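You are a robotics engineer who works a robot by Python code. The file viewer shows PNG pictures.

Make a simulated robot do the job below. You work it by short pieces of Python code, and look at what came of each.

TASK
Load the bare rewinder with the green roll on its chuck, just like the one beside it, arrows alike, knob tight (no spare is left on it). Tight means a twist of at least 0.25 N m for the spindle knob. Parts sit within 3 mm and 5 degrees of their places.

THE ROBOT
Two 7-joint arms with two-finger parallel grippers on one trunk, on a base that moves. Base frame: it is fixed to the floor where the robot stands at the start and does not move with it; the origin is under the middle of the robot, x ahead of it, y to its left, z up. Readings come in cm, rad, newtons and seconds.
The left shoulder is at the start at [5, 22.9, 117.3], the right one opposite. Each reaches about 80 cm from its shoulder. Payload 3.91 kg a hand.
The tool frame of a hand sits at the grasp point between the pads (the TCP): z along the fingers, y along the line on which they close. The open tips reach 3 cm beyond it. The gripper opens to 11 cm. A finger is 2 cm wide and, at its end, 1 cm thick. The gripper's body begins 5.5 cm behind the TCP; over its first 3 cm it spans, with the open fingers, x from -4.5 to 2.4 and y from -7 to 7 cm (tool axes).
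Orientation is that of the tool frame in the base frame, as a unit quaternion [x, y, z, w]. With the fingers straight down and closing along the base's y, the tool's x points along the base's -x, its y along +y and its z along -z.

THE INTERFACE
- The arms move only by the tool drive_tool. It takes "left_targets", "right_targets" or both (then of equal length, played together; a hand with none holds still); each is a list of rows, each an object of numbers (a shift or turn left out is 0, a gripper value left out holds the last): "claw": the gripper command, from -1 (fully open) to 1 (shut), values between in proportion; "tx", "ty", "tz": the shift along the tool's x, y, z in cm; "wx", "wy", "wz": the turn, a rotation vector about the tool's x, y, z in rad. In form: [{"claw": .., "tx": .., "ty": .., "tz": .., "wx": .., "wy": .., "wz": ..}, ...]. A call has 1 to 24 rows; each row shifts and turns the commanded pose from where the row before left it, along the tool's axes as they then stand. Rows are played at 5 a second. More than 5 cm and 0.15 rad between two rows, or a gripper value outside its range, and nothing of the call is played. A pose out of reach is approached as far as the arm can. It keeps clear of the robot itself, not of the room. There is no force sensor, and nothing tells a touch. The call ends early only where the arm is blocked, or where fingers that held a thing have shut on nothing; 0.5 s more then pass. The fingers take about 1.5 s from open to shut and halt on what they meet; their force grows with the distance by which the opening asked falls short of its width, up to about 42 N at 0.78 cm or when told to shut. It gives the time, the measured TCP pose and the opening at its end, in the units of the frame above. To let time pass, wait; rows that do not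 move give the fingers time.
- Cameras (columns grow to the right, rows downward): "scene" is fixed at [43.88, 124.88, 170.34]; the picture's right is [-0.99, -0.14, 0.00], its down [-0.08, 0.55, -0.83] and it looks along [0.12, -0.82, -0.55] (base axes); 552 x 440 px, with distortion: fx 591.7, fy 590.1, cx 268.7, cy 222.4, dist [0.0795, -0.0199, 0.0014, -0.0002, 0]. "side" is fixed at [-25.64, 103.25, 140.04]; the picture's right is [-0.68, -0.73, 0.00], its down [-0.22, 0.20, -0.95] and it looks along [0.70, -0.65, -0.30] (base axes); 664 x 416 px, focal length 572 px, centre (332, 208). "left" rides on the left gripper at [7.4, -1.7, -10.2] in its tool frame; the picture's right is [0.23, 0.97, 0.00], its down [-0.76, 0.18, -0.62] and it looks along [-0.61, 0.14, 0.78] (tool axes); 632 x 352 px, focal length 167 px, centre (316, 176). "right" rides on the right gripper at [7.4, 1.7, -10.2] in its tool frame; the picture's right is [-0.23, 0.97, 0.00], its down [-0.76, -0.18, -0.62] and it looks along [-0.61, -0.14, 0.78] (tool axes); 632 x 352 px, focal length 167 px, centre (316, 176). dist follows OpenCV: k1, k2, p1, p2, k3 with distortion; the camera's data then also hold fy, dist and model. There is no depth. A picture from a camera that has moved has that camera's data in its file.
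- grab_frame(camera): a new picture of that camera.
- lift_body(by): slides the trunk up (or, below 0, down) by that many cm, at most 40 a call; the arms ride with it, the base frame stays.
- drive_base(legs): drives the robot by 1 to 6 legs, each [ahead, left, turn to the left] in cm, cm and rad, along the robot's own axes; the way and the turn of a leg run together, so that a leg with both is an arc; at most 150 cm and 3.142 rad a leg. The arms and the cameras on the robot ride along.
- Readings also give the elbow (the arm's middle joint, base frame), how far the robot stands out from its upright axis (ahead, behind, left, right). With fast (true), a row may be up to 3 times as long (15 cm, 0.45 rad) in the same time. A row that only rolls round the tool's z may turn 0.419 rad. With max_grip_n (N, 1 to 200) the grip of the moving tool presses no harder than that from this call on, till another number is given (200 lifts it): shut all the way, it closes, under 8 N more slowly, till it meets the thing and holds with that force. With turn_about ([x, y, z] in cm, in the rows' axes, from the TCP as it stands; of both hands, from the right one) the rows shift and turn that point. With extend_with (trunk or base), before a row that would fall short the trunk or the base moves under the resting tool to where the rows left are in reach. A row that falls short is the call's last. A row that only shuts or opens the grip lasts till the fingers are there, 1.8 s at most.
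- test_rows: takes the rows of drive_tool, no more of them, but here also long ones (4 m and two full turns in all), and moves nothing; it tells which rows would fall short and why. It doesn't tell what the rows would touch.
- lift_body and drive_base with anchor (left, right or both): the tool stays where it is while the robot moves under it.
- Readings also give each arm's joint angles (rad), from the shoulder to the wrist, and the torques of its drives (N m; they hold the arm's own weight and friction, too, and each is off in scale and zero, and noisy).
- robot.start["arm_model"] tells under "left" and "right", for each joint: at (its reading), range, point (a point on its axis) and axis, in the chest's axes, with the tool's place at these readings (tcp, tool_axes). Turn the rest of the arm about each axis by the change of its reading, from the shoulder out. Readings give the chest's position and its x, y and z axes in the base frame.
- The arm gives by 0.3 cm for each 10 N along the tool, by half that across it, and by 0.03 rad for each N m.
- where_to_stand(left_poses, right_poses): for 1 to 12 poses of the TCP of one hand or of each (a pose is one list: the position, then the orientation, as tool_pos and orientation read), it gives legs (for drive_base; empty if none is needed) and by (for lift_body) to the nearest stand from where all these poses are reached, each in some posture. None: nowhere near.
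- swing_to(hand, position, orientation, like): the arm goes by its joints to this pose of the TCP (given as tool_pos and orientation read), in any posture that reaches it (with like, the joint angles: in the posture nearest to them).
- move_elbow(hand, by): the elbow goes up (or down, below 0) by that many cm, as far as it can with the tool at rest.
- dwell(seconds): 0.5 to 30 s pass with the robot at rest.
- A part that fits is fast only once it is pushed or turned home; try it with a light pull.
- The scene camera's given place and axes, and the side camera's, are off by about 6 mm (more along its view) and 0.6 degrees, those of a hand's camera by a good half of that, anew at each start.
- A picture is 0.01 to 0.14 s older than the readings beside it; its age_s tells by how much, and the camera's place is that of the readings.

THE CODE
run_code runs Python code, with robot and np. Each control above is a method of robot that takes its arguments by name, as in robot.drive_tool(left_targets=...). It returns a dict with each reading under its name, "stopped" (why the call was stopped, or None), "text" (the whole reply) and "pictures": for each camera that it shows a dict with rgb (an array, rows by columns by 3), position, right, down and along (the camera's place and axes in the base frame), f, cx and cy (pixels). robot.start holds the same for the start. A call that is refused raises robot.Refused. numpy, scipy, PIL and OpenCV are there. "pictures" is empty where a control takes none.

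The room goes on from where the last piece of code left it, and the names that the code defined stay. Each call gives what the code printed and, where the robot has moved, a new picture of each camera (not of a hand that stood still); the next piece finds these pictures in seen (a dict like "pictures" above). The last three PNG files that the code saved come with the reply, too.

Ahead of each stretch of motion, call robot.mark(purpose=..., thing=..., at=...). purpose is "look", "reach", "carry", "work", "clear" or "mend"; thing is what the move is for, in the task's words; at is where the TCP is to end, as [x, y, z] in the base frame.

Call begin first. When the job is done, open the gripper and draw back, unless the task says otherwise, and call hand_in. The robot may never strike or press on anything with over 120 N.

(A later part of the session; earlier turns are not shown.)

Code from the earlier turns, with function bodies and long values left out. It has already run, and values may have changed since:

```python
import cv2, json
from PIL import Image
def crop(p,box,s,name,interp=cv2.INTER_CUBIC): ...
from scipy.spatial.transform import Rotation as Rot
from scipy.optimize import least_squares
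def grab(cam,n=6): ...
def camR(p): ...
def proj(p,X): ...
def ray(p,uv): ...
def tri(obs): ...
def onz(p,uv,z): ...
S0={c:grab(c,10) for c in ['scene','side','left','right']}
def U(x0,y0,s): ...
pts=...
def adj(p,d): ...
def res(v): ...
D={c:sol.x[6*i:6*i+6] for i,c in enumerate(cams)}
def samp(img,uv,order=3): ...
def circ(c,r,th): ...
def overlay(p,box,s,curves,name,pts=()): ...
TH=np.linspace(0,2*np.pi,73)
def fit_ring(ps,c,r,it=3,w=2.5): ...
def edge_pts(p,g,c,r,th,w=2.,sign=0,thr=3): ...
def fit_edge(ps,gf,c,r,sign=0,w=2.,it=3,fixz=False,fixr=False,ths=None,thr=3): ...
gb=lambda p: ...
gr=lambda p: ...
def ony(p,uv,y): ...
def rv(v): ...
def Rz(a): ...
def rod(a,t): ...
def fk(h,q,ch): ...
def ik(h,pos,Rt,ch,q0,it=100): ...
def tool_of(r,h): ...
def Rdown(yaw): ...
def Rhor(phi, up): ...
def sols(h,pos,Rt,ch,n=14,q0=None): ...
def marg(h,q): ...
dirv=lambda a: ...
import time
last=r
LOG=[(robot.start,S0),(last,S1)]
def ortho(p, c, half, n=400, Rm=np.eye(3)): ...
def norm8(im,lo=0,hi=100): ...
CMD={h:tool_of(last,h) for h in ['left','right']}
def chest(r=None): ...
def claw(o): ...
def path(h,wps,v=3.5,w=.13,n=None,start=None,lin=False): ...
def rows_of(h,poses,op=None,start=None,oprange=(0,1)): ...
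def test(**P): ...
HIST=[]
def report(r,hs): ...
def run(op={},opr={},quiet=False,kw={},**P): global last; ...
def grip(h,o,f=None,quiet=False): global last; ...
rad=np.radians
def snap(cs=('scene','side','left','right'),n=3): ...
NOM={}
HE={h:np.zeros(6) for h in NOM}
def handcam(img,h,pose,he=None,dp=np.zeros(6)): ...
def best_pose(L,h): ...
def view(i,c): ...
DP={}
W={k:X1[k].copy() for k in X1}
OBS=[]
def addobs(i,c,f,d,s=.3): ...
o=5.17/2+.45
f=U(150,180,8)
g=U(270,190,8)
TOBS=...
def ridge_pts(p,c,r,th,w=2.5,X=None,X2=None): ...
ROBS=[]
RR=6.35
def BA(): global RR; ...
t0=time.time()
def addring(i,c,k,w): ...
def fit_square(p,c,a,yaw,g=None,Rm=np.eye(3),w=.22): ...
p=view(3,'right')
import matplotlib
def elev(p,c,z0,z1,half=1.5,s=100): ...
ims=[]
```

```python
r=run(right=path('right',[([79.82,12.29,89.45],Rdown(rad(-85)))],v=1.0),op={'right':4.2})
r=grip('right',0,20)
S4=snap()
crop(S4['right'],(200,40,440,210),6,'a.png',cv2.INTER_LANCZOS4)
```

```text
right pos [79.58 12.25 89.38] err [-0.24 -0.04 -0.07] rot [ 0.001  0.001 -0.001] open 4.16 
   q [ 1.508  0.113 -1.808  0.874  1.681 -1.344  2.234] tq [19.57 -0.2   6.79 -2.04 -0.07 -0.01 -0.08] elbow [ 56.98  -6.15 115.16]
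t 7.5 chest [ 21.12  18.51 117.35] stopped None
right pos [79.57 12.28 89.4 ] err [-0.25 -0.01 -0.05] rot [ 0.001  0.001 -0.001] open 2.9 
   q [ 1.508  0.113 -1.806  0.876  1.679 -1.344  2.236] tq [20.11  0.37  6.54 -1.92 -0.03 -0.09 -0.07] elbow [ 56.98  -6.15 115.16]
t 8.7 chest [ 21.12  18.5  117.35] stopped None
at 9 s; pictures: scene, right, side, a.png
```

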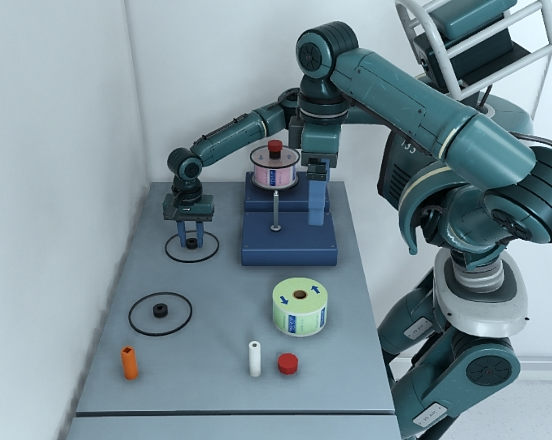

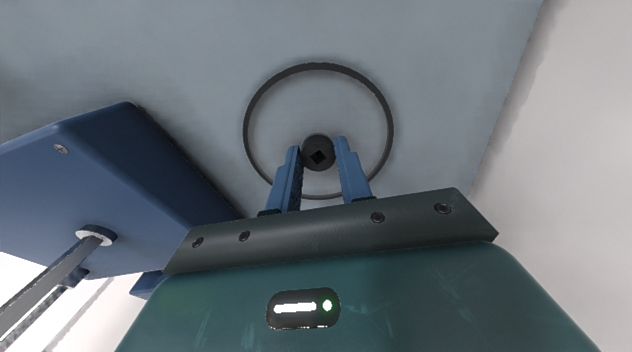

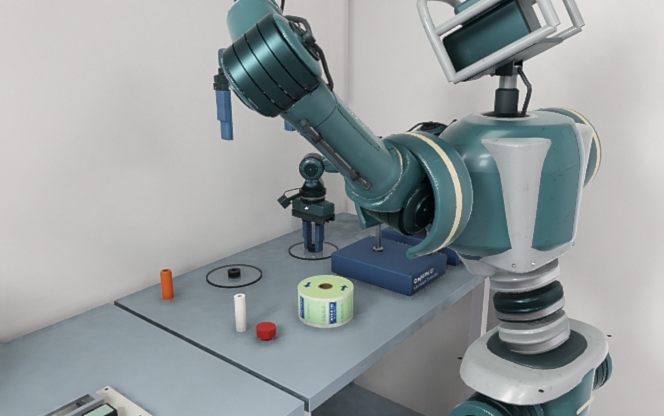

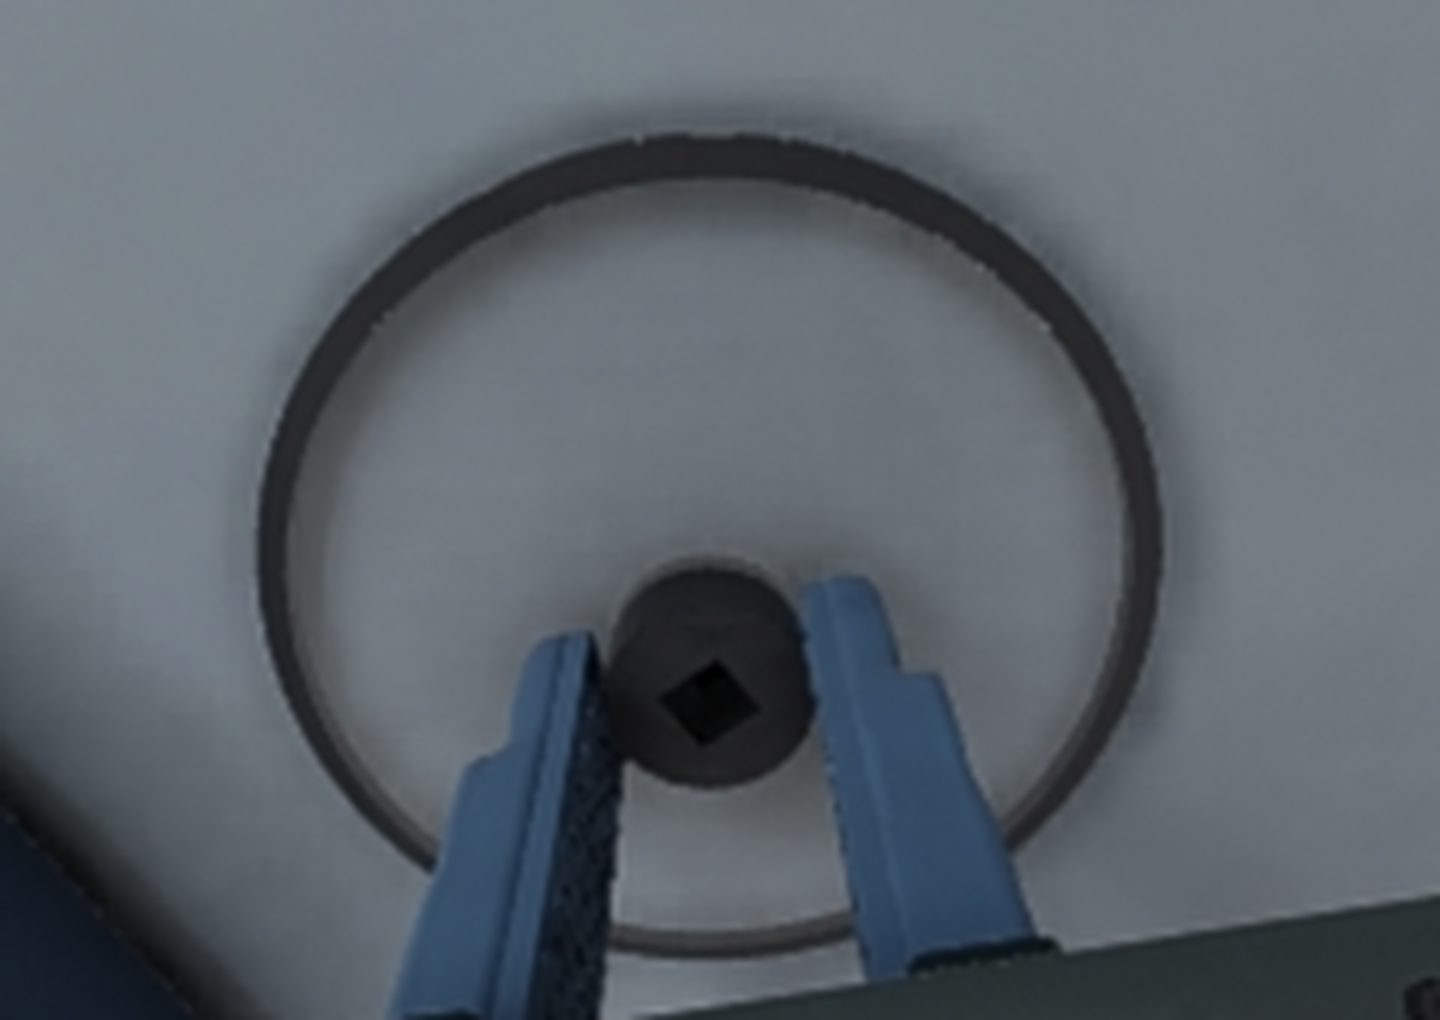

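```python
p=view(4,'right'); sq=fit_square(p,W['hubA'],1.04,rad(28.6)); print(sq)
SYAW=rad(8.3); PHI=rad(78); SP=np.array([W['collar'][0]+.02,W['collar'][1]-.04,0])
dyaw=(2*PHI-SYAW-rad(sq[2])+np.pi/4)%(np.pi/2)-np.pi/4; print(np.degrees(dyaw))
Hh=np.array([65.,15.,109.]); Z=np.array([0,0,1.])
def sim(h,poses,q=None,every=3):
    q=np.array(last[h+'_joint angles']) if q is None else q
    for i,(p,R) in enumerate(poses):
        q,e=ik(h,p,R,chest(),q); f=fk(h,q,chest())
        if i%every==0 or i==len(poses)-1 or e>2e-3: print(i,np.round(p,1),np.round(q,2),'elb',np.round(f[2][3],1),'wr',np.round(f[2][5],1),'' if e<2e-3 else 'FAIL')
    return q
pl=path('left',[(Hh+12*dirv(PHI),Rhor(PHI,-1))]); q=sim('left',pl)
for sg in (1,-1):
    st=(Hh+7*dirv(PHI),Rhor(PHI,-1)); E=SP+7*dirv(PHI)
    pl2=path('left',[(st[0],st[1]@Rz(sg*np.pi/2)),(E+104*Z,Rhor(PHI,1)),(E+93*Z,Rhor(PHI,1))],start=st); print(sg); sim('left',pl2,q,6)
    test(left=[pl[-1],st,(st[0],st[1]@Rz(sg*np.pi/2)),(E+104*Z,Rhor(PHI,1)),(E+93*Z,Rhor(PHI,1))])
c=CMD['right']; RH=Rz(dyaw)@c[1]
pr=path('right',[(c[0]+[-.3,0,6],Rz(dyaw*.2)@c[1]),([74.5,13.2,107],Rz(dyaw*.65)@c[1]),(Hh+[.2,0,3.35],RH)],n=len(pl)); print(len(pl),len(pr)); sim('right',pr)
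test(left=pl,right=pr)
test(left=[pl[-1],(Hh+7*dirv(PHI),Rhor(PHI,-1))],right=[pr[-1],pr[-1]])
```

```text
] FAIL
5 [ 66.5  21.8 109. ] [-1.12  2.27  1.14  2.19 -0.71  0.16 -2.97] elb [ 46.1  63.7 125.9] wr [ 57.5  36.6 119.4] FAIL
6 [ 66.5  21.8 109. ] [-1.12  2.3   1.05  2.24 -0.93 -0.03 -2.97] elb [ 46.7  63.1 126. ] wr [ 56.  36. 117.] FAIL
7 [ 66.5  21.8 109. ] [-1.12  2.54  0.67  1.7  -2.4  -1.06 -1.66] elb [ 50.7  57.8 127.3] wr [ 69.1  41.3 110.2] FAIL
8 [ 66.5  21.8 109. ] [-1.12  2.54  0.67  1.7  -2.4  -1.06 -1.79] elb [ 50.7  57.8 127.3] wr [ 69.1  41.3 110.2] FAIL
9 [ 66.5  21.8 109. ] [-1.12  2.54  0.67  1.7  -2.4  -1.06 -1.92] elb [ 50.7  57.8 127.3] wr [ 69.   41.3 110.2] FAIL
10 [ 66.5  21.8 109. ] [-1.12  2.54  0.67  1.7  -2.4  -1.06 -2.05] elb [ 50.7  57.8 127.3] wr [ 69.   41.3 110.2] FAIL
11 [ 66.5  21.8 109. ] [-1.12  2.54  0.67  1.7  -2.4  -1.06 -2.18] elb [ 50.7  57.8 127.3] wr [ 69.   41.3 110.2] FAIL
12 [ 66.5  21.8 109. ] [-1.12  2.54  0.67  1.7  -2.4  -1.06 -2.31] elb [ 50.7  57.8 127.3] wr [ 69.   41.3 110.2] FAIL
13 [ 66.3  21.7 109. ] [-1.12  2.54  0.68  1.7  -2.39 -1.06 -2.44] elb [ 50.7  57.8 127.3] wr [ 68.9  41.2 110.2] FAIL
14 [ 66.   21.4 108.9] [-1.12  2.54  0.68  1.71 -2.39 -1.04 -2.58] elb [ 50.7  57.8 127.3] wr [ 68.6  40.9 110.1] FAIL
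15 [ 65.6  21.  108.7] [-1.12  2.54  0.68  1.73 -2.38 -1.02 -2.72] elb [ 50.7  57.8 127.3] wr [ 68.2  40.5 110. ] FAIL
16 [ 65.1  20.4 108.5] [-1.12  2.54  0.69  1.76 -2.37 -1.   -2.86] elb [ 50.7  57.8 127.3] wr [ 67.6  40.  109.9] FAIL
17 [ 64.5  19.8 108.2] [-1.12  2.54  0.7   1.78 -2.39 -0.97 -2.97] elb [ 50.7  57.8 127.4] wr [ 67.2  39.5 110.1] FAIL
18 [ 63.8  19.1 107.8] [-1.12  2.54  0.75  1.77 -2.47 -0.94 -2.97] elb [ 50.7  57.7 127.4] wr [ 67.5  38.6 111.5] FAIL
19 [ 63.2  18.4 107.4] [-1.12  2.54  0.8   1.77 -2.56 -0.9  -2.97] elb [ 50.7  57.7 127.5] wr [ 67.6  37.6 112.8] FAIL
20 [ 62.6  17.8 106.9] [-1.12  2.5   0.87  1.81 -2.68 -0.82 -2.97] elb [ 50.2  58.5 127.4] wr [ 66.7  37.1 114.2] FAIL
21 [ 62.1  17.2 106.3] [-1.12  2.47  0.93  1.86 -2.79 -0.73 -2.97] elb [ 49.8  59.1 127.3] wr [ 65.6  36.5 115.4] FAIL
22 [ 61.6  16.8 105.7] [-1.12  2.49  0.96  1.88 -2.83 -0.68 -2.97] elb [ 49.9  58.8 127.4] wr [ 65.   35.4 116.2] FAIL
23 [ 61.3  16.5 104.9] [-1.12  2.52  0.98  1.88 -2.83 -0.64 -2.97] elb [ 50.4  58.  127.7] wr [ 64.9  34.  116.7] FAIL
24 [ 61.2  16.3 104.1] [-1.12  2.54  1.    1.88 -2.83 -0.6  -2.97] elb [ 50.7  57.5 127.9] wr [ 64.7  33.1 117.1] FAIL
25 [ 61.2  16.3 102.3] [-1.12  2.54  0.98  1.89 -2.83 -0.58 -2.97] elb [ 50.7  57.5 127.8] wr [ 64.3  33.2 116.4] FAIL
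26 [61.2 16.3 98.6] [-1.12  2.54  0.93  1.92 -2.83 -0.53 -2.97] elb [ 50.7  57.5 127.7] wr [ 63.6  33.6 114.8] FAIL
27 [61.2 16.3 94.9] [-1.12  2.54  0.88  1.95 -2.83 -0.49 -2.97] elb [ 50.7  57.6 127.6] wr [ 63.   34.1 113.4] FAIL
28 [61.2 16.3 93. ] [-1.12  2.54  0.86  1.96 -2.83 -0.47 -2.97] elb [ 50.7  57.6 127.6] wr [ 62.6  34.4 112.7] FAIL
left hand would fall short: row 1, 2, 3, 4, 5 (row 1: joint 1, 7 at its end (1 is at the shoulder); short by 8.6 cm and 0.367 rad; another posture of the arm reaches the last pose; with extend_with the robot looks for a place from which the rows are in reach)
-1
0 [ 66.5  21.8 109. ] [-1.12  2.34  1.05  1.81  0.08  0.77 -2.97] elb [ 47.4  62.3 126.4] wr [ 67.1  40.5 119.6] FAIL
1 [ 66.5  21.8 109. ] [-1.12  2.37  1.01  1.77  0.17  0.83 -2.97] elb [ 47.9  61.7 126.5] wr [ 68.   40.8 118.6] FAIL
2 [ 66.5  21.8 109. ] [-1.12  2.4   0.95  1.73  0.28  0.89 -2.97] elb [ 48.5  60.9 126.7] wr [ 68.9  41.  117.2] FAIL
3 [ 66.5  21.8 109. ] [-1.12  2.44  0.89  1.69  0.39  0.94 -2.97] elb [ 49.2  60.  126.9] wr [ 69.7  41.  115.8] FAIL
4 [ 66.5  21.8 109. ] [-1.12  2.48  0.82  1.67  0.5   1.   -2.97] elb [ 49.9  59.  127.2] wr [ 70.2  41.  114.2] FAIL
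5 [ 66.5  21.8 109. ] [-1.12  2.53  0.75  1.64  0.61  1.05 -2.97] elb [ 50.6  57.9 127.4] wr [ 70.5  40.8 112.6] FAIL
6 [ 66.5  21.8 109. ] [-1.12  2.54  0.7   1.67  0.69  1.06 -2.97] elb [ 50.7  57.8 127.4] wr [ 69.7  41.1 111.1] FAIL
7 [ 66.5  21.8 109. ] [-1.12  2.54  0.67  1.7   0.75  1.06 -2.93] elb [ 50.7  57.8 127.3] wr [ 69.   41.3 110.2] FAIL
8 [ 66.5  21.8 109. ] [-1.12  2.54  0.67  1.7   0.75  1.06 -2.8 ] elb [ 50.7  57.8 127.3] wr [ 69.   41.3 110.2] FAIL
9 [ 66.5  21.8 109. ] [-1.12  2.54  0.67  1.7   0.75  1.06 -2.67] elb [ 50.7  57.8 127.3] wr [ 69.   41.3 110.2] FAIL
10 [ 66.5  21.8 109. ] [-1.12  2.54  0.67  1.7   0.75  1.06 -2.54] elb [ 50.7  57.8 127.3] wr [ 69.   41.3 110.2] FAIL
11 [ 66.5  21.8 109. ] [-1.12  2.54  0.67  1.7   0.75  1.06 -2.41] elb [ 50.7  57.8 127.3] wr [ 69.   41.3 110.2] FAIL
12 [ 66.5  21.8 109. ] [-1.12  2.54  0.67  1.7   0.75  1.06 -2.28] elb [ 50.7  57.8 127.3] wr [ 69.   41.3 110.2] FAIL
13 [ 66.3  21.7 109. ] [-1.12  2.54  0.68  1.7   0.75  1.06 -2.16] elb [ 50.7  57.8 127.3] wr [ 68.9  41.2 110.2] FAIL
14 [ 66.   21.4 108.9] [-1.12  2.54  0.68  1.71  0.75  1.04 -2.04] elb [ 50.7  57.8 127.3] wr [ 68.6  40.9 110.1] FAIL
15 [ 65.6  21.  108.7] [-1.12  2.54  0.68  1.73  0.76  1.02 -1.92] elb [ 50.7  57.8 127.3] wr [ 68.1  40.5 110. ] FAIL
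16 [ 65.1  20.4 108.5] [-1.12  2.54  0.69  1.76  0.77  1.   -1.81] elb [ 50.7  57.8 127.3] wr [ 67.6  40.  109.9] FAIL
17 [ 64.5  19.8 108.2] [-1.12  2.54  0.69  1.79  0.78  0.97 -1.7 ] elb [ 50.7  57.8 127.3] wr [ 66.9  39.5 109.8] FAIL
18 [ 63.8  19.1 107.8] [-1.12  2.54  0.69  1.82  0.79  0.95 -1.59] elb [ 50.7  57.8 127.3] wr [ 66.1  39.  109.6] FAIL
19 [ 63.2  18.4 107.4] [-1.12  2.54  0.7   1.85  0.81  0.92 -1.49] elb [ 50.7  57.8 127.3] wr [ 65.3  38.6 109.4] FAIL
20 [ 62.6  17.8 106.9] [-1.12  2.54  0.7   1.88  0.82  0.89 -1.39] elb [ 50.7  57.8 127.3] wr [ 64.5  38.2 109.3] FAIL
21 [ 62.1  17.2 106.3] [-1.12  2.54  0.7   1.91  0.84  0.87 -1.29] elb [ 50.7  57.8 127.3] wr [ 63.8  37.9 109. ] FAIL
22 [ 61.6  16.8 105.7] [-1.12  2.54  0.69  1.93  0.85  0.85 -1.18] elb [ 50.7  57.8 127.3] wr [ 63.2  37.7 108.8] FAIL
23 [ 61.3  16.5 104.9] [-1.12  2.54  0.68  1.94  0.86  0.83 -1.08] elb [ 50.7  57.8 127.3] wr [ 62.7  37.7 108.5] FAIL
24 [ 61.2  16.3 104.1] [-1.12  2.54  0.67  1.95  0.87  0.82 -0.97] elb [ 50.7  57.8 127.3] wr [ 62.4  37.8 108.1] FAIL
25 [ 61.2  16.3 102.3] [-1.12  2.54  0.64  1.97  0.88  0.82 -0.99] elb [ 50.7  57.9 127.3] wr [ 61.9  38.3 107.4] FAIL
26 [61.2 16.3 98.6] [-1.12  2.54  0.58  1.99  0.9   0.81 -1.05] elb [ 50.6  58.  127.2] wr [ 61.1  39.3 106. ] FAIL
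27 [61.2 16.3 94.9] [-1.12  2.54  0.52  2.    0.91  0.79 -1.11] elb [ 50.6  58.  127.1] wr [ 60.3  40.3 104.8] FAIL
28 [61.2 16.3 93. ] [-1.12  2.54  0.5   2.01  0.91  0.78 -1.13] elb [ 50.6  58.1 127.1] wr [ 59.9  40.7 104.3] FAIL
left hand would fall short: row 1, 2, 3, 4, 5 (row 1: joint 1, 7 at its end (1 is at the shoulder); short by 8.6 cm and 0.367 rad; another posture of the arm reaches the last pose; with extend_with the robot looks for a place from which the rows are in reach)
14 14
0 [79.8 12.3 90.5] [ 1.53  0.11 -1.8   0.88  1.69 -1.36  2.21] elb [ 56.9  -6.3 115.5] wr [ 79.8  12.3 109.5] 
3 [79.3 12.3 97.1] [ 1.64  0.15 -1.76  0.96  1.73 -1.46  2.14] elb [ 56.8  -7.5 119. ] wr [ 79.3  12.3 116.1] 
6 [ 76.6  12.8 104. ] [ 1.76  0.21 -1.71  1.12  1.78 -1.56  2.12] elb [ 56.2  -9.2 122.8] wr [ 76.6  12.8 123. ] 
9 [ 72.4  13.6 108.9] [ 1.85  0.27 -1.65  1.3   1.83 -1.63  2.14] elb [ 55.2 -10.9 125.5] wr [ 72.4  13.6 127.9] 
12 [ 66.3  14.8 112. ] [ 1.92  0.32 -1.6   1.53  1.9  -1.67  2.22] elb [ 54.2 -12.5 127.5] wr [ 66.3  14.8 131. ] 
13 [ 65.2  15.  112.4] [ 1.93  0.33 -1.59  1.57  1.91 -1.67  2.24] elb [ 54.  -12.7 127.8] wr [ 65.2  15.  131.3] 
left hand would fall short: row 11, 12, 13, 14 (row 11: joint 1, 7 at its end (1 is at the shoulder); short by 2.0 cm and 0.087 rad; another posture of the arm reaches the last pose; with extend_with the robot looks for a place from which the rows are in reach)
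left hand would fall short: row 1, 2 (row 1: joint 1, 7 at its end (1 is at the shoulder); short by 8.6 cm and 0.367 rad; another posture of the arm reaches the last pose; with extend_with the robot looks for a place from which the rows are in reach)
at 9 s; pictures: scene, side
```

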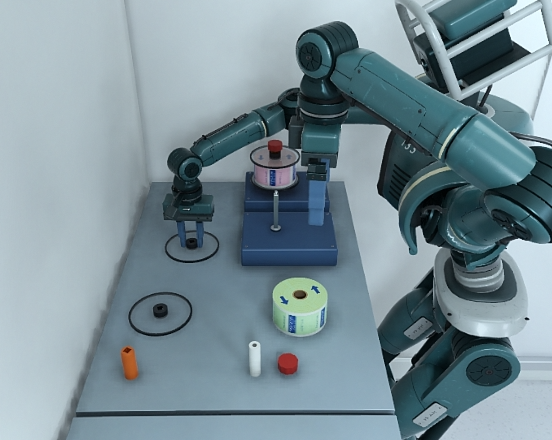

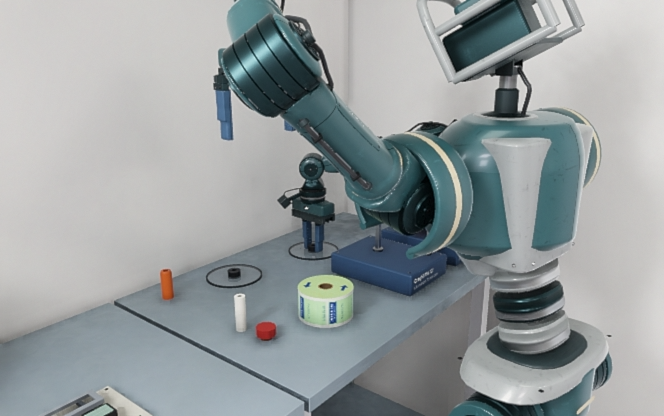

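```python
print(sq,np.degrees(dyaw))
def sim(h,poses,q=None,every=100,show=True):
    q=np.array(last[h+'_joint angles']) if q is None else q; mm=np.full(7,9.); bad=0
    for i,(p,R) in enumerate(poses):
        q,e=ik(h,p,R,chest(),q); f=fk(h,q,chest()); mm=np.minimum(mm,marg(h,q)); bad+=e>2e-3
        if show and((i+1)%every==0 or i==len(poses)-1): print(i,np.round(p,1),np.round(q,2),'elb',np.round(f[2][3],1),'wr',np.round(f[2][5],1))
    if show: print('  margins',np.round(mm,2),'bad',bad)
    return q
for nme,P_,R_ in [('pre',Hh+12*dirv(PHI),Rhor(PHI,-1)),('final',SP+7*dirv(PHI)+93*Z,Rhor(PHI,1)),('chuck',W['chuck']+Z,Rdown(0)),('spindle',SP+108*Z,Rdown(-.8)),('roll',W['roll'],Rdown(0))]:
    for q5,q6 in [(1.57,-1.5),(-1.57,1.5),(0,1),(2.8,-1),(-2.8,-1)]:
        best=None
        for q7 in (-2,0,2):
            q,e=ik('left',P_,R_,chest(),[1.7,.7,-1.8,1.4,q5,q6,q7])
            if e<2e-3 and abs(q[4]-q5)<1.3 and (best is None or abs(q[2]+1.8)<abs(best[2]+1.8)): best=q
        if best is not None: print(nme,np.round(best,2),np.round(fk('left',best,chest())[2][3],1))
```

```text
(array([79.659, 12.233, 87.496]), np.float64(1.036), np.float64(29.42), np.float64(0.0054)) 28.279999999999998
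pre [ 1.13  0.83 -1.2   1.56  2.83 -1.1   0.04] [ 47.   62.8 108.5]
pre [ 0.98  0.77 -0.96  1.56 -0.49  1.15 -2.97] [ 46.5  61.6 105.2]
pre [ 1.69  0.81 -2.01  1.56  0.28  1.09  2.74] [ 49.   62.5 119.2]
pre [ 1.13  0.83 -1.2   1.56  2.83 -1.1   0.04] [ 47.   62.8 108.5]
pre [ 1.71  0.81 -2.05  1.56 -2.83 -1.1  -0.42] [ 49.1  62.3 119.7]
final [ 1.33  0.56 -2.04  1.55  0.39  0.86 -0.83] [ 52.6  56.2 110.1]
final [ 0.81  0.6  -1.28  1.55 -0.46  0.87 -0.23] [46.1 57.3 99.4]
final [ 1.13  0.62 -1.74  1.55  0.04  0.82 -0.58] [ 50.1  57.6 105.7]
final [ 0.91  0.62 -1.42  1.55  2.83 -0.84  2.81] [ 47.3  57.7 101.4]
final [ 1.36  0.55 -2.09  1.55 -2.7  -0.87  2.28] [ 52.9  55.9 110.8]
chuck [ 1.58  0.68 -1.79  0.97  1.7  -1.4   0.28] [ 51.7  59.2 117.1]
chuck [ 1.56  0.69 -1.76  0.97 -1.46  1.41 -2.86] [ 51.6  59.3 116.8]
chuck [ 1.77  0.61 -2.23  0.97 -1.11  1.23 -2.91] [ 52.4  57.7 121.3]
chuck [ 1.68  0.66 -2.01  0.97  1.86 -1.31  0.26] [ 52.   58.7 119.2]
spindle [ 1.92  0.   -1.64  1.51  1.92 -1.52  0.69] [ 55.5  39.2 127.7]
spindle [ 1.82  0.   -1.54  1.51 -1.32  1.62 -2.42] [ 56.3  39.3 125.1]
spindle [ 2.15 -0.04 -1.9   1.51 -0.95  1.31 -2.56] [ 52.5  37.9 133.6]
spindle [ 1.96 -0.   -1.69  1.51  1.97 -1.48  0.67] [ 55.   39.1 128.9]
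roll [ 1.59  0.83 -1.85  2.35  1.4  -1.38  1.54] [ 48.7  62.9 117.3]
roll [ 1.61  0.83 -1.86  2.35 -1.74  1.36 -1.6 ] [ 48.7  62.8 117.6]
roll [ 2.09  0.6  -2.39  2.35  1.55 -0.92  1.59] [ 50.   57.5 129.3]
roll [ 2.21  0.47 -2.53  2.35 -1.53  0.76 -1.56] [ 49.9  54.2 132.9]
at 9 s; pictures: none, as the robot has not moved
```

```python
Ppre=Hh+14*dirv(PHI)
qg,e=ik('left',Ppre,Rhor(PHI,-1),chest(),[1.85,.8,-2.2,1.4,.5,1.2,2.6]); print(qg,e)
q0=np.array(last['left_joint angles'])
for s in np.linspace(0,1,11):
    f=fk('left',q0+(qg-q0)*s,chest()); print(np.round(f[0],1),np.round(f[2][5],1),np.round(f[2][3],1))
```

```text
[ 1.84   0.775 -2.255  1.533  0.443  1.19   2.626] 0.0003616400549727194
[ 47.9  50.3 127.8] [ 48.   50.4 146.8] [ 24.   65.5 136.7]
[ 48.1  52.3 125.8] [ 48.7  58.5 143.7] [ 22.6  68.3 132.3]
[ 49.2  53.1 123.8] [ 50.   64.8 138.7] [ 22.6  70.5 127.6]
[ 51.   52.7 121.9] [ 52.4  68.4 132.5] [ 24.1  71.8 123.1]
[ 53.6  51.2 120.2] [ 55.8  69.1 126.2] [ 26.8  72.4 119.3]
[ 56.5  48.5 118.8] [ 59.8  67.2 120.5] [ 30.4  72.1 116.5]
[ 59.4  44.8 117.4] [ 63.6  63.2 116. ] [ 34.7  71.2 114.9]
[ 62.1  40.2 116. ] [ 66.8  58.3 112.7] [ 39.1  69.6 114.8]
[ 64.2  35.4 114.2] [ 69.2  53.3 110.5] [ 43.2  67.4 116.2]
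[ 66.   31.2 111.8] [ 70.7  49.4 109.2] [ 46.7  64.8 118.7]
[ 67.9  28.7 109. ] [ 71.9  47.3 109. ] [ 49.1  61.8 122.3]
at 9 s; pictures: none, as the robot has not moved
```

```python
robot.mark(purpose="reach",thing="rim of the lower flange, to turn it over",at=(Hh+7*dirv(PHI)).tolist())
r=robot.swing_to(hand='left',position=Ppre.tolist(),orientation=Rot.from_matrix(Rhor(PHI,-1)).as_quat().tolist(),like=qg.tolist()); last=r
CMD['left']=(Ppre.copy(),Rhor(PHI,-1)); HIST.append(({k:v for k,v in r.items() if k!='pictures'},dict(CMD)))
report(r,['left','right'])
CMD['right']=(CMD['right'][0]+[-.15,-.02,-.02],CMD['right'][1])
c=CMD['right']; RH=Rz(dyaw)@c[1]
pr=path('right',[(c[0]+[-.1,0,7],Rz(dyaw*.2)@c[1]),([74.5,13.2,108.5],Rz(dyaw*.65)@c[1]),(Hh+[0,0,3.3],RH)],v=3)
pl=path('left',[(Hh+11*dirv(PHI),Rhor(PHI,-1))],n=len(pr))
print(np.round([p for p,R in pr],1))
test(left=pl+[(Hh+7*dirv(PHI),Rhor(PHI,-1))],right=pr+[pr[-1]])
```

```text
left pos [ 67.94  28.7  108.91] err [ 0.029  0.006 -0.09 ] rot [ 0.004 -0.006 -0.   ] open 11.02 
   q [ 1.801  0.796 -2.189  1.532  0.389  1.175  2.66 ] tq [15.93 -1.37  4.39 -2.42  0.77  0.75 -0.05] elbow [ 48.65  62.23 121.38]
right pos [79.56 12.28 89.4 ] err [-0.26 -0.01 -0.05] rot [ 0.001  0.001 -0.001] open 2.9 
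   q [ 1.522  0.11  -1.841  0.874  1.712 -1.328  2.232] tq [20.04  0.42  6.76 -2.11  0.08 -0.07 -0.11] elbow [ 57.08  -5.88 115.58]
t 15.1 chest [ 21.12  18.51 117.35] stopped None
[[ 79.7  12.3  90.8]
 [ 79.6  12.3  93.2]
 [ 79.6  12.3  96.1]
 [ 79.3  12.3  99. ]
 [ 78.4  12.5 102. ]
 [ 77.1  12.7 104.9]
 [ 75.6  13.  107.3]
 [ 74.   13.3 109. ]
 [ 71.8  13.7 110.3]
 [ 69.1  14.2 111.4]
 [ 66.5  14.7 112.1]
 [ 65.   15.  112.3]]
every row is in reach
at 15 s; pictures: scene, left, side
```

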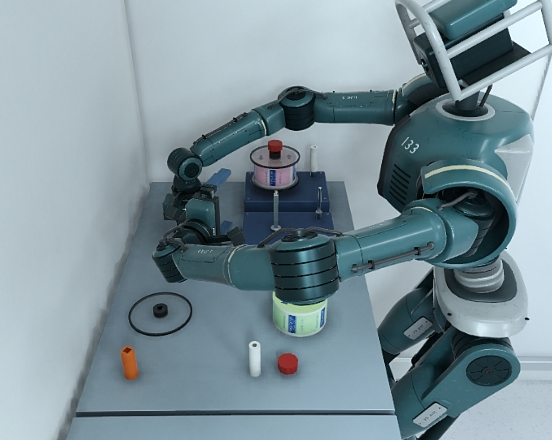

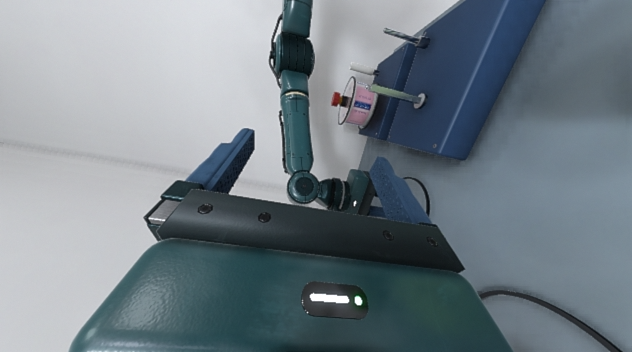

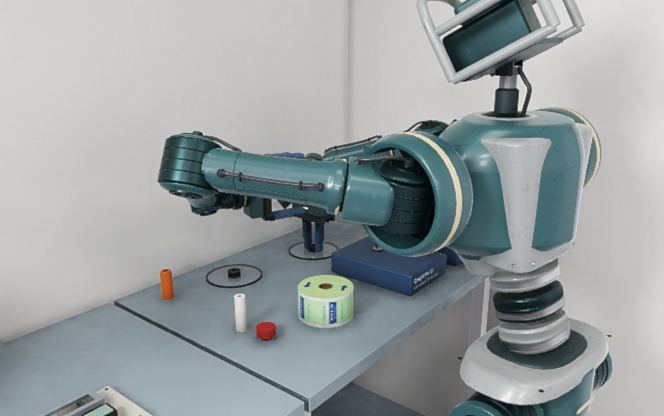

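```python
S5=snap()
robot.mark(purpose="carry",thing="lower flange, to the left hand",at=(Hh+[0,0,3.3]).tolist())
r=run(left=pl,right=pr,op={'left':2.4},opr={'left':(0,.9)})
S6=snap()
crop(S6['left'],(230,10,450,210),5,'a.png',cv2.INTER_LANCZOS4)
crop(S6['right'],(180,0,480,220),5,'b.png',cv2.INTER_LANCZOS4)
```

```text
left pos [ 67.38  25.91 109.16] err [0.093 0.15  0.16 ] rot [ 0.001 -0.    -0.   ] open 2.44 
   q [ 1.803  0.754 -2.182  1.576  0.428  1.101  2.637] tq [16.78 -0.81  4.23 -2.04  0.75  0.7  -0.02] elbow [ 49.56  61.18 121.65]
right pos [ 64.8   15.11 112.38] err [-0.2   0.11  0.08] rot [-0.004  0.002 -0.003] open 2.9 
   q [ 1.946  0.328 -1.606  1.581  1.927 -1.655  2.246] tq [15.77  1.35  8.96 -4.02  0.04 -0.13 -0.1 ] elbow [ 53.94 -12.96 128.4 ]
t 17.8 chest [ 21.27  18.49 117.39] stopped None
at 18 s; pictures: scene, right, left, side, a.png, b.png
```

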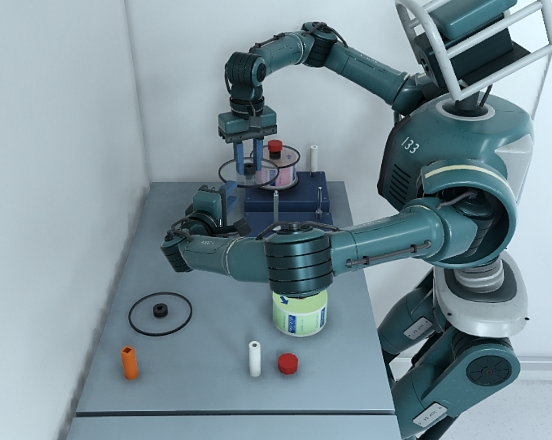

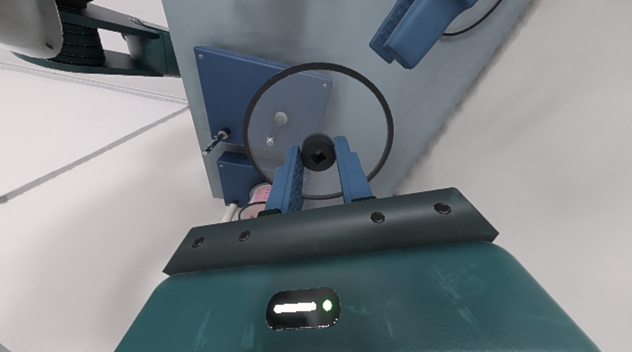

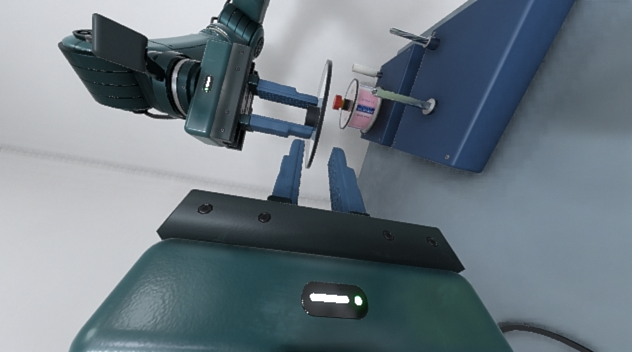

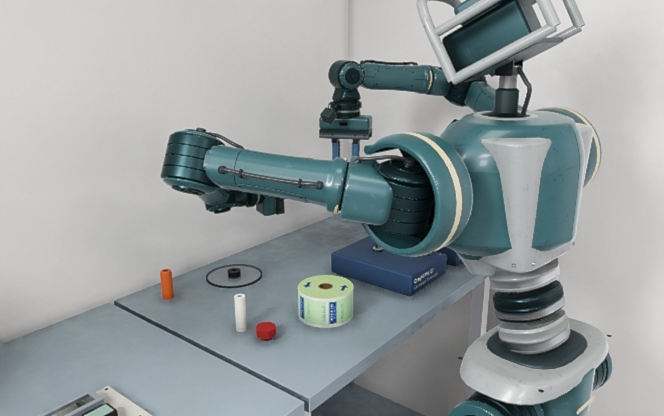

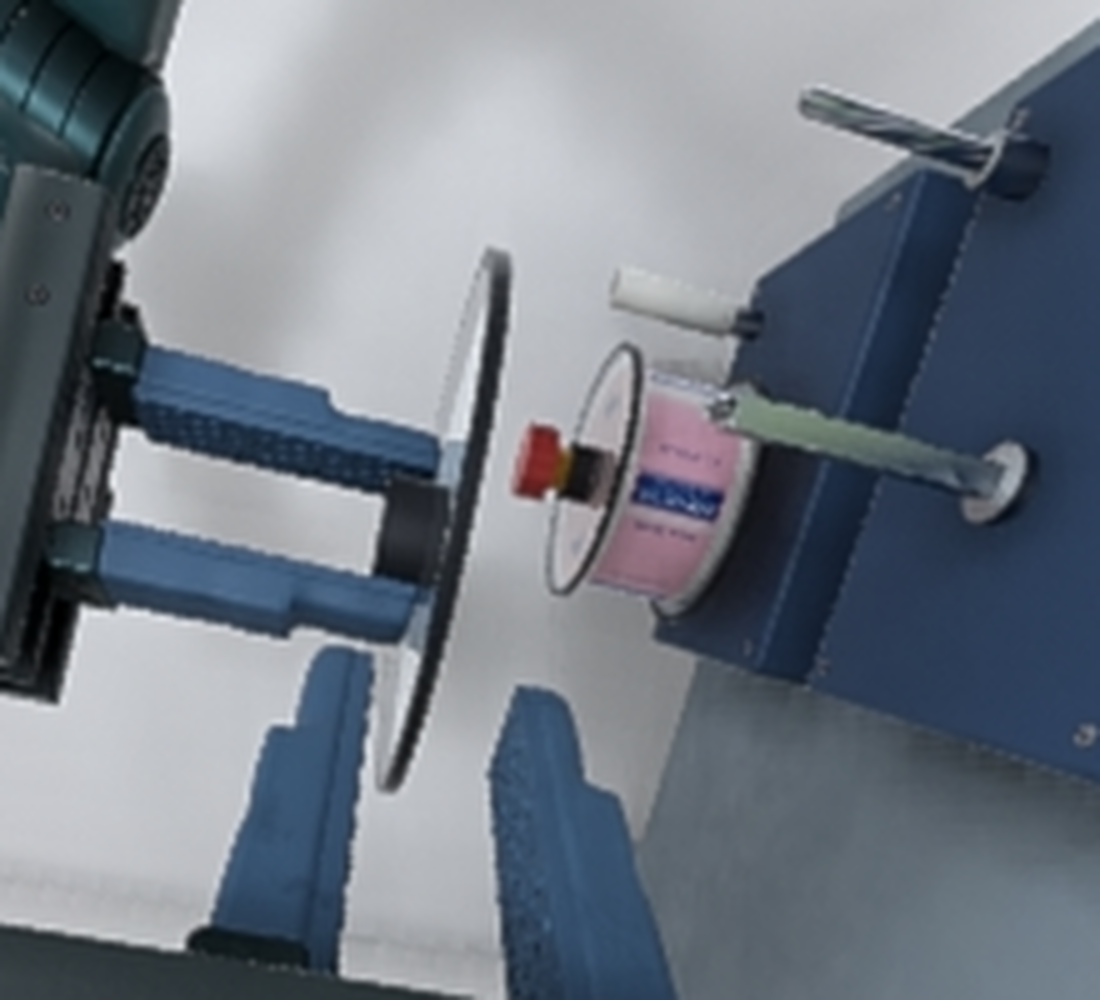

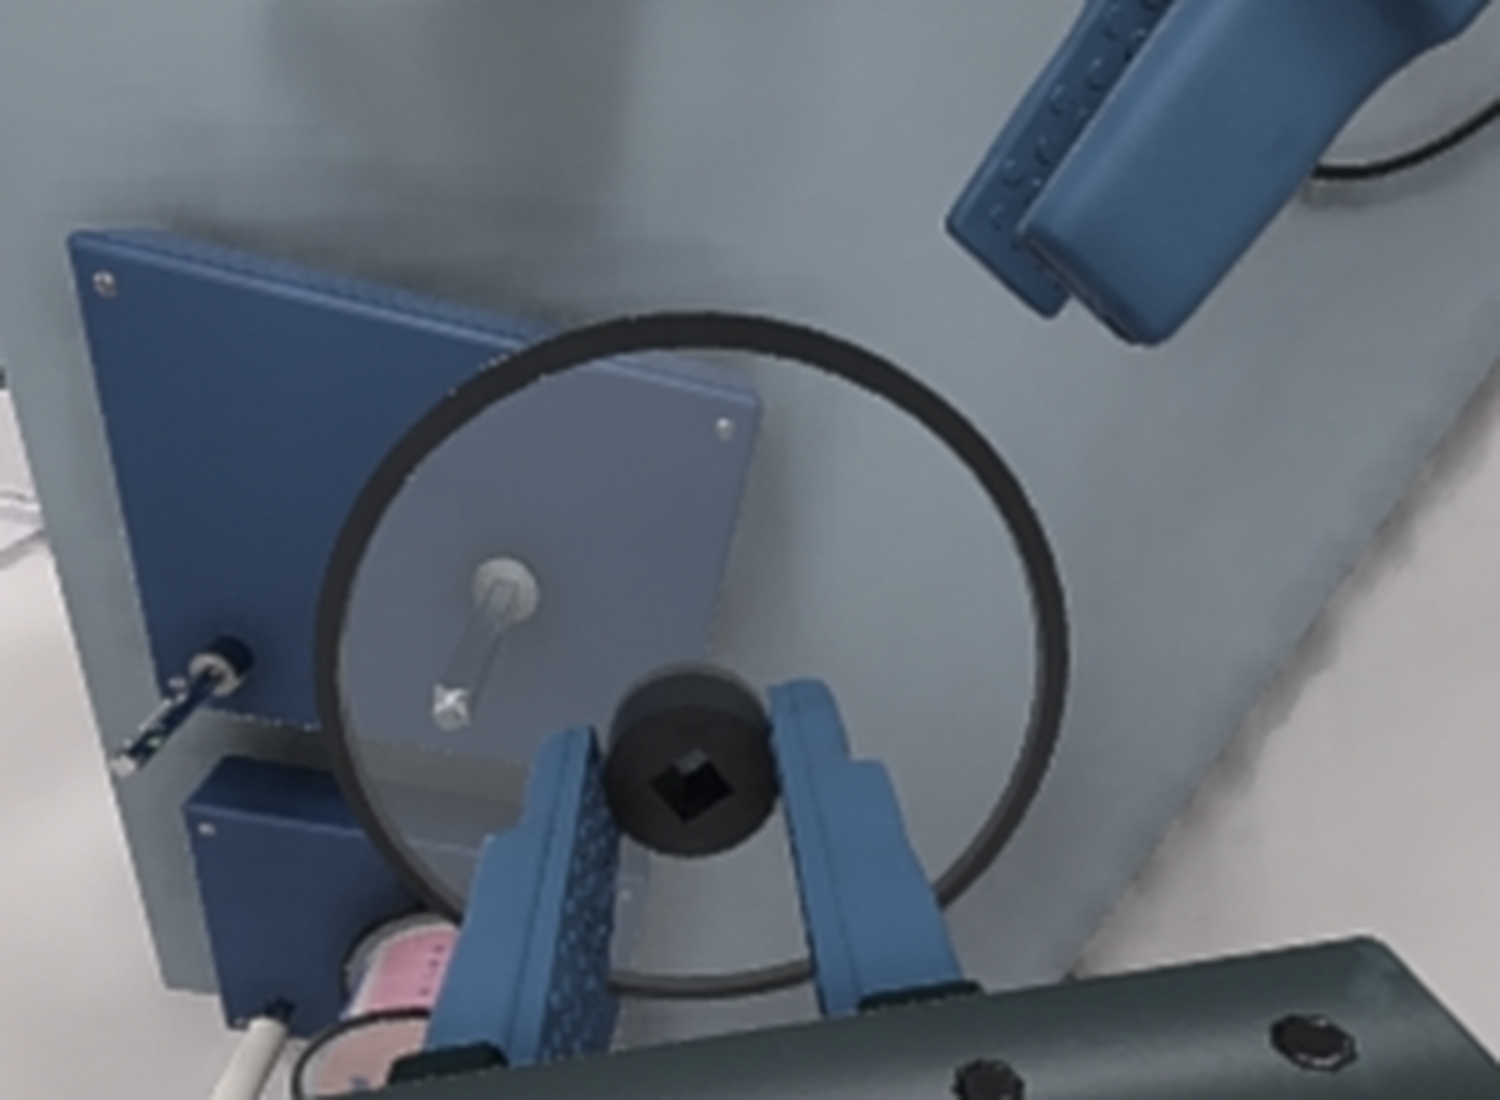

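```python
f=U(230,10,5); g=U(180,0,5)
addobs(6,'left',f,dict(pin_top=(808,100),pincol=(988,160),collar=(996,483),s2=(1086,736),s4=(823,668),m2=(749,649),m1=(893,201),s3=(1019,119)))
addobs(6,'right',g,dict(s1=(105,283),s2=(725,427),collar=(505,591),pincol=(215,675),pin_top=(124,766),m1=(207,829),s3=(177,685),m2=(627,893)))
TOBS=[(i,c,h,[x[0],x[1]+np.sign(x[1])*.08,x[2]],uv,s) for i,c,h,x,uv,s in TOBS]
o=1.22+.08
TOBS+=[(6,'left','left',[1,-o,3],f(373,652),.7),(6,'left','left',[1,o,3],f(517,687),.7),(6,'left','left',[-1,o,3],f(490,770),.7),(6,'right','left',[1,o,3],g(943,225),.7),(6,'right','left',[-1,o,3],g(1048,321),.7),(6,'right','left',[1,-o,3],g(1013,238),.7)]
BA()
for k in ['collar','pincol','pin_top','sp_top','ringA','hubA']: print(k,W[k])
def tpose(i,h):
    p,R=best_pose(LOG[i],h); e=DP.get((i%len(LOG),h),np.zeros(6)); return p+e[:3],rv(e[3:])@R
def circ3(v,r,th,R0=np.eye(3),dz=0):
    R=R0@rv([v[3],v[4],0]); return v[:3]+np.stack([r*np.cos(th),r*np.sin(th),np.full_like(th,dz)],-1)@R.T
def fit_ring3(ps,c,ws,R0=np.eye(3),tilt=True,it=3):
    v=np.r_[c,0,0]; T=np.linspace(0,2*np.pi,145)[:-1]
    for k in range(it):
        ob=[(p,)+ridge_pts(p,None,None,T,w,circ3(v,RR,T,R0),circ3(v,RR,T+1e-3,R0)) for p,w in zip(ps,ws)]
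        f=lambda v:np.concatenate([((proj(p,circ3(v,RR,th,R0))-q)*n).sum(1) for p,q,n,th in ob]+[v[3:]*(1 if tilt else 1e4)])
        s=least_squares(f,v,loss='soft_l1',f_scale=.15); v=s.x
    return v,round(float(np.std(s.fun)),3),[len(o[3]) for o in ob]
print('on table',fit_ring3([view(3,'right')],W['ringA'],[6]),fit_ring3([view(4,'right')],W['ringA'],[7]))
v=fit_ring3([view(6,'right')],Hh+[-.1,0,0],[7]); print(v); print(fit_ring3([view(6,'right'),view(6,'scene')],v[0][:3],[7,2.5]))
print(fit_square(view(6,'right'),v[0][:3]+1.4*Z,1.04,rad(57.7)))
for h in NOM:
    p,R=tpose(6,h); print(h,p,p-CMD[h][0],Rot.from_matrix(R@CMD[h][1].T).as_rotvec(),'flange in tool',R.T@(v[0][:3]-p))
```

```text
0 right sp_top [0.035 1.208]
6 right left [1, 1.3, 3] [1.472 0.92 ]
6 right left [1, -1.3, 3] [-1.078 -0.798]
cost 73.87008978900722 1074 {'scene': array([ 0.561, -0.262, -0.155,  0.001, -0.004, -0.001]), 'side': array([ 0.006, -0.199,  0.067,  0.001, -0.009, -0.   ])} {'left': array([ 0.395, -0.141, -0.16 ,  0.002, -0.003, -0.001]), 'right': array([ 0.008, -0.185,  0.163, -0.002, -0.001,  0.001])} RR 6.302182607522558
collar [59.699  9.55  91.519]
pincol [50.042  3.04  92.707]
pin_top [50.049  3.03  99.458]
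sp_top [ 59.68    9.516 101.455]
ringA [79.734 12.377 86.166]
hubA [79.721 12.375 87.558]
on table (array([79.719, 12.36 , 86.27 ,  0.014, -0.   ]), 0.155, [119]) (array([79.663, 12.287, 86.254,  0.015,  0.002]), 0.241, [119])
(array([ 64.821,  15.111, 109.382,   0.009,   0.021]), 0.555, [84])
(array([ 64.834,  15.107, 109.25 ,  -0.003,   0.001]), 0.323, [86, 91])
(array([ 64.805,  15.184, 110.782]), np.float64(1.026), np.float64(57.36), np.float64(0.0696))
left [ 67.279  25.928 109.174] [-0.008  0.168  0.174] [ 0.002 -0.    -0.002] flange in tool [ 0.139 -0.228 11.091]
right [ 64.858  15.062 112.484] [-0.142  0.062  0.184] [-0.003  0.002 -0.003] flange in tool [0.066 0.004 3.102]
at 18 s; pictures: none, as the robot has not moved
```

```python
c=CMD['left']; tgt=c[0]+c[1]@[.12,-.05,4.1]
robot.mark(purpose="reach",thing="rim of the lower flange",at=tgt.tolist())
r=run(left=path('left',[(tgt,c[1])],v=1.3),op={'left':1.6},opr={'left':(.3,1)})
r=grip('left',0,35); report(r,['right'])
S7=snap()
crop(S7['left'],(230,10,450,210),5,'a.png',cv2.INTER_LANCZOS4)
crop(S7['right'],(180,0,480,220),5,'b.png',cv2.INTER_LANCZOS4)
```

```text
left pos [ 66.3   21.79 109.06] err [-0.017  0.016  0.01 ] rot [ 0.001 -0.    -0.003] open 1.55 
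   q [ 1.782  0.696 -2.142  1.628  0.459  0.993  2.611] tq [16.16 -0.24  4.38 -1.69  0.72  0.61 -0.06] elbow [ 51.1   59.82 121.48]
t 19.2 chest [ 21.28  18.48 117.39] stopped None
left pos [ 66.3   21.78 109.1 ] err [-0.017  0.006  0.05 ] rot [-0.004 -0.001 -0.004] open 0.31 
   q [ 1.778  0.696 -2.14   1.627  0.463  0.995  2.609] tq [15.06 -0.8   3.81 -2.35  0.43  0.36 -0.08] elbow [ 51.1   59.82 121.48]
t 20.0 chest [ 21.28  18.48 117.39] stopped None
right pos [ 65.13  15.07 112.37] err [0.13 0.07 0.07] rot [-0.004  0.002 -0.003] open 2.9 
   q [ 1.944  0.326 -1.607  1.58   1.927 -1.655  2.246] tq [16.75  1.69  9.42 -3.72 -0.03  0.02 -0.1 ] elbow [ 54.05 -12.55 128.02]
t 20.0 chest [ 21.28  18.48 117.39] stopped None
at 20 s; pictures: scene, left, side, a.png, b.png
```

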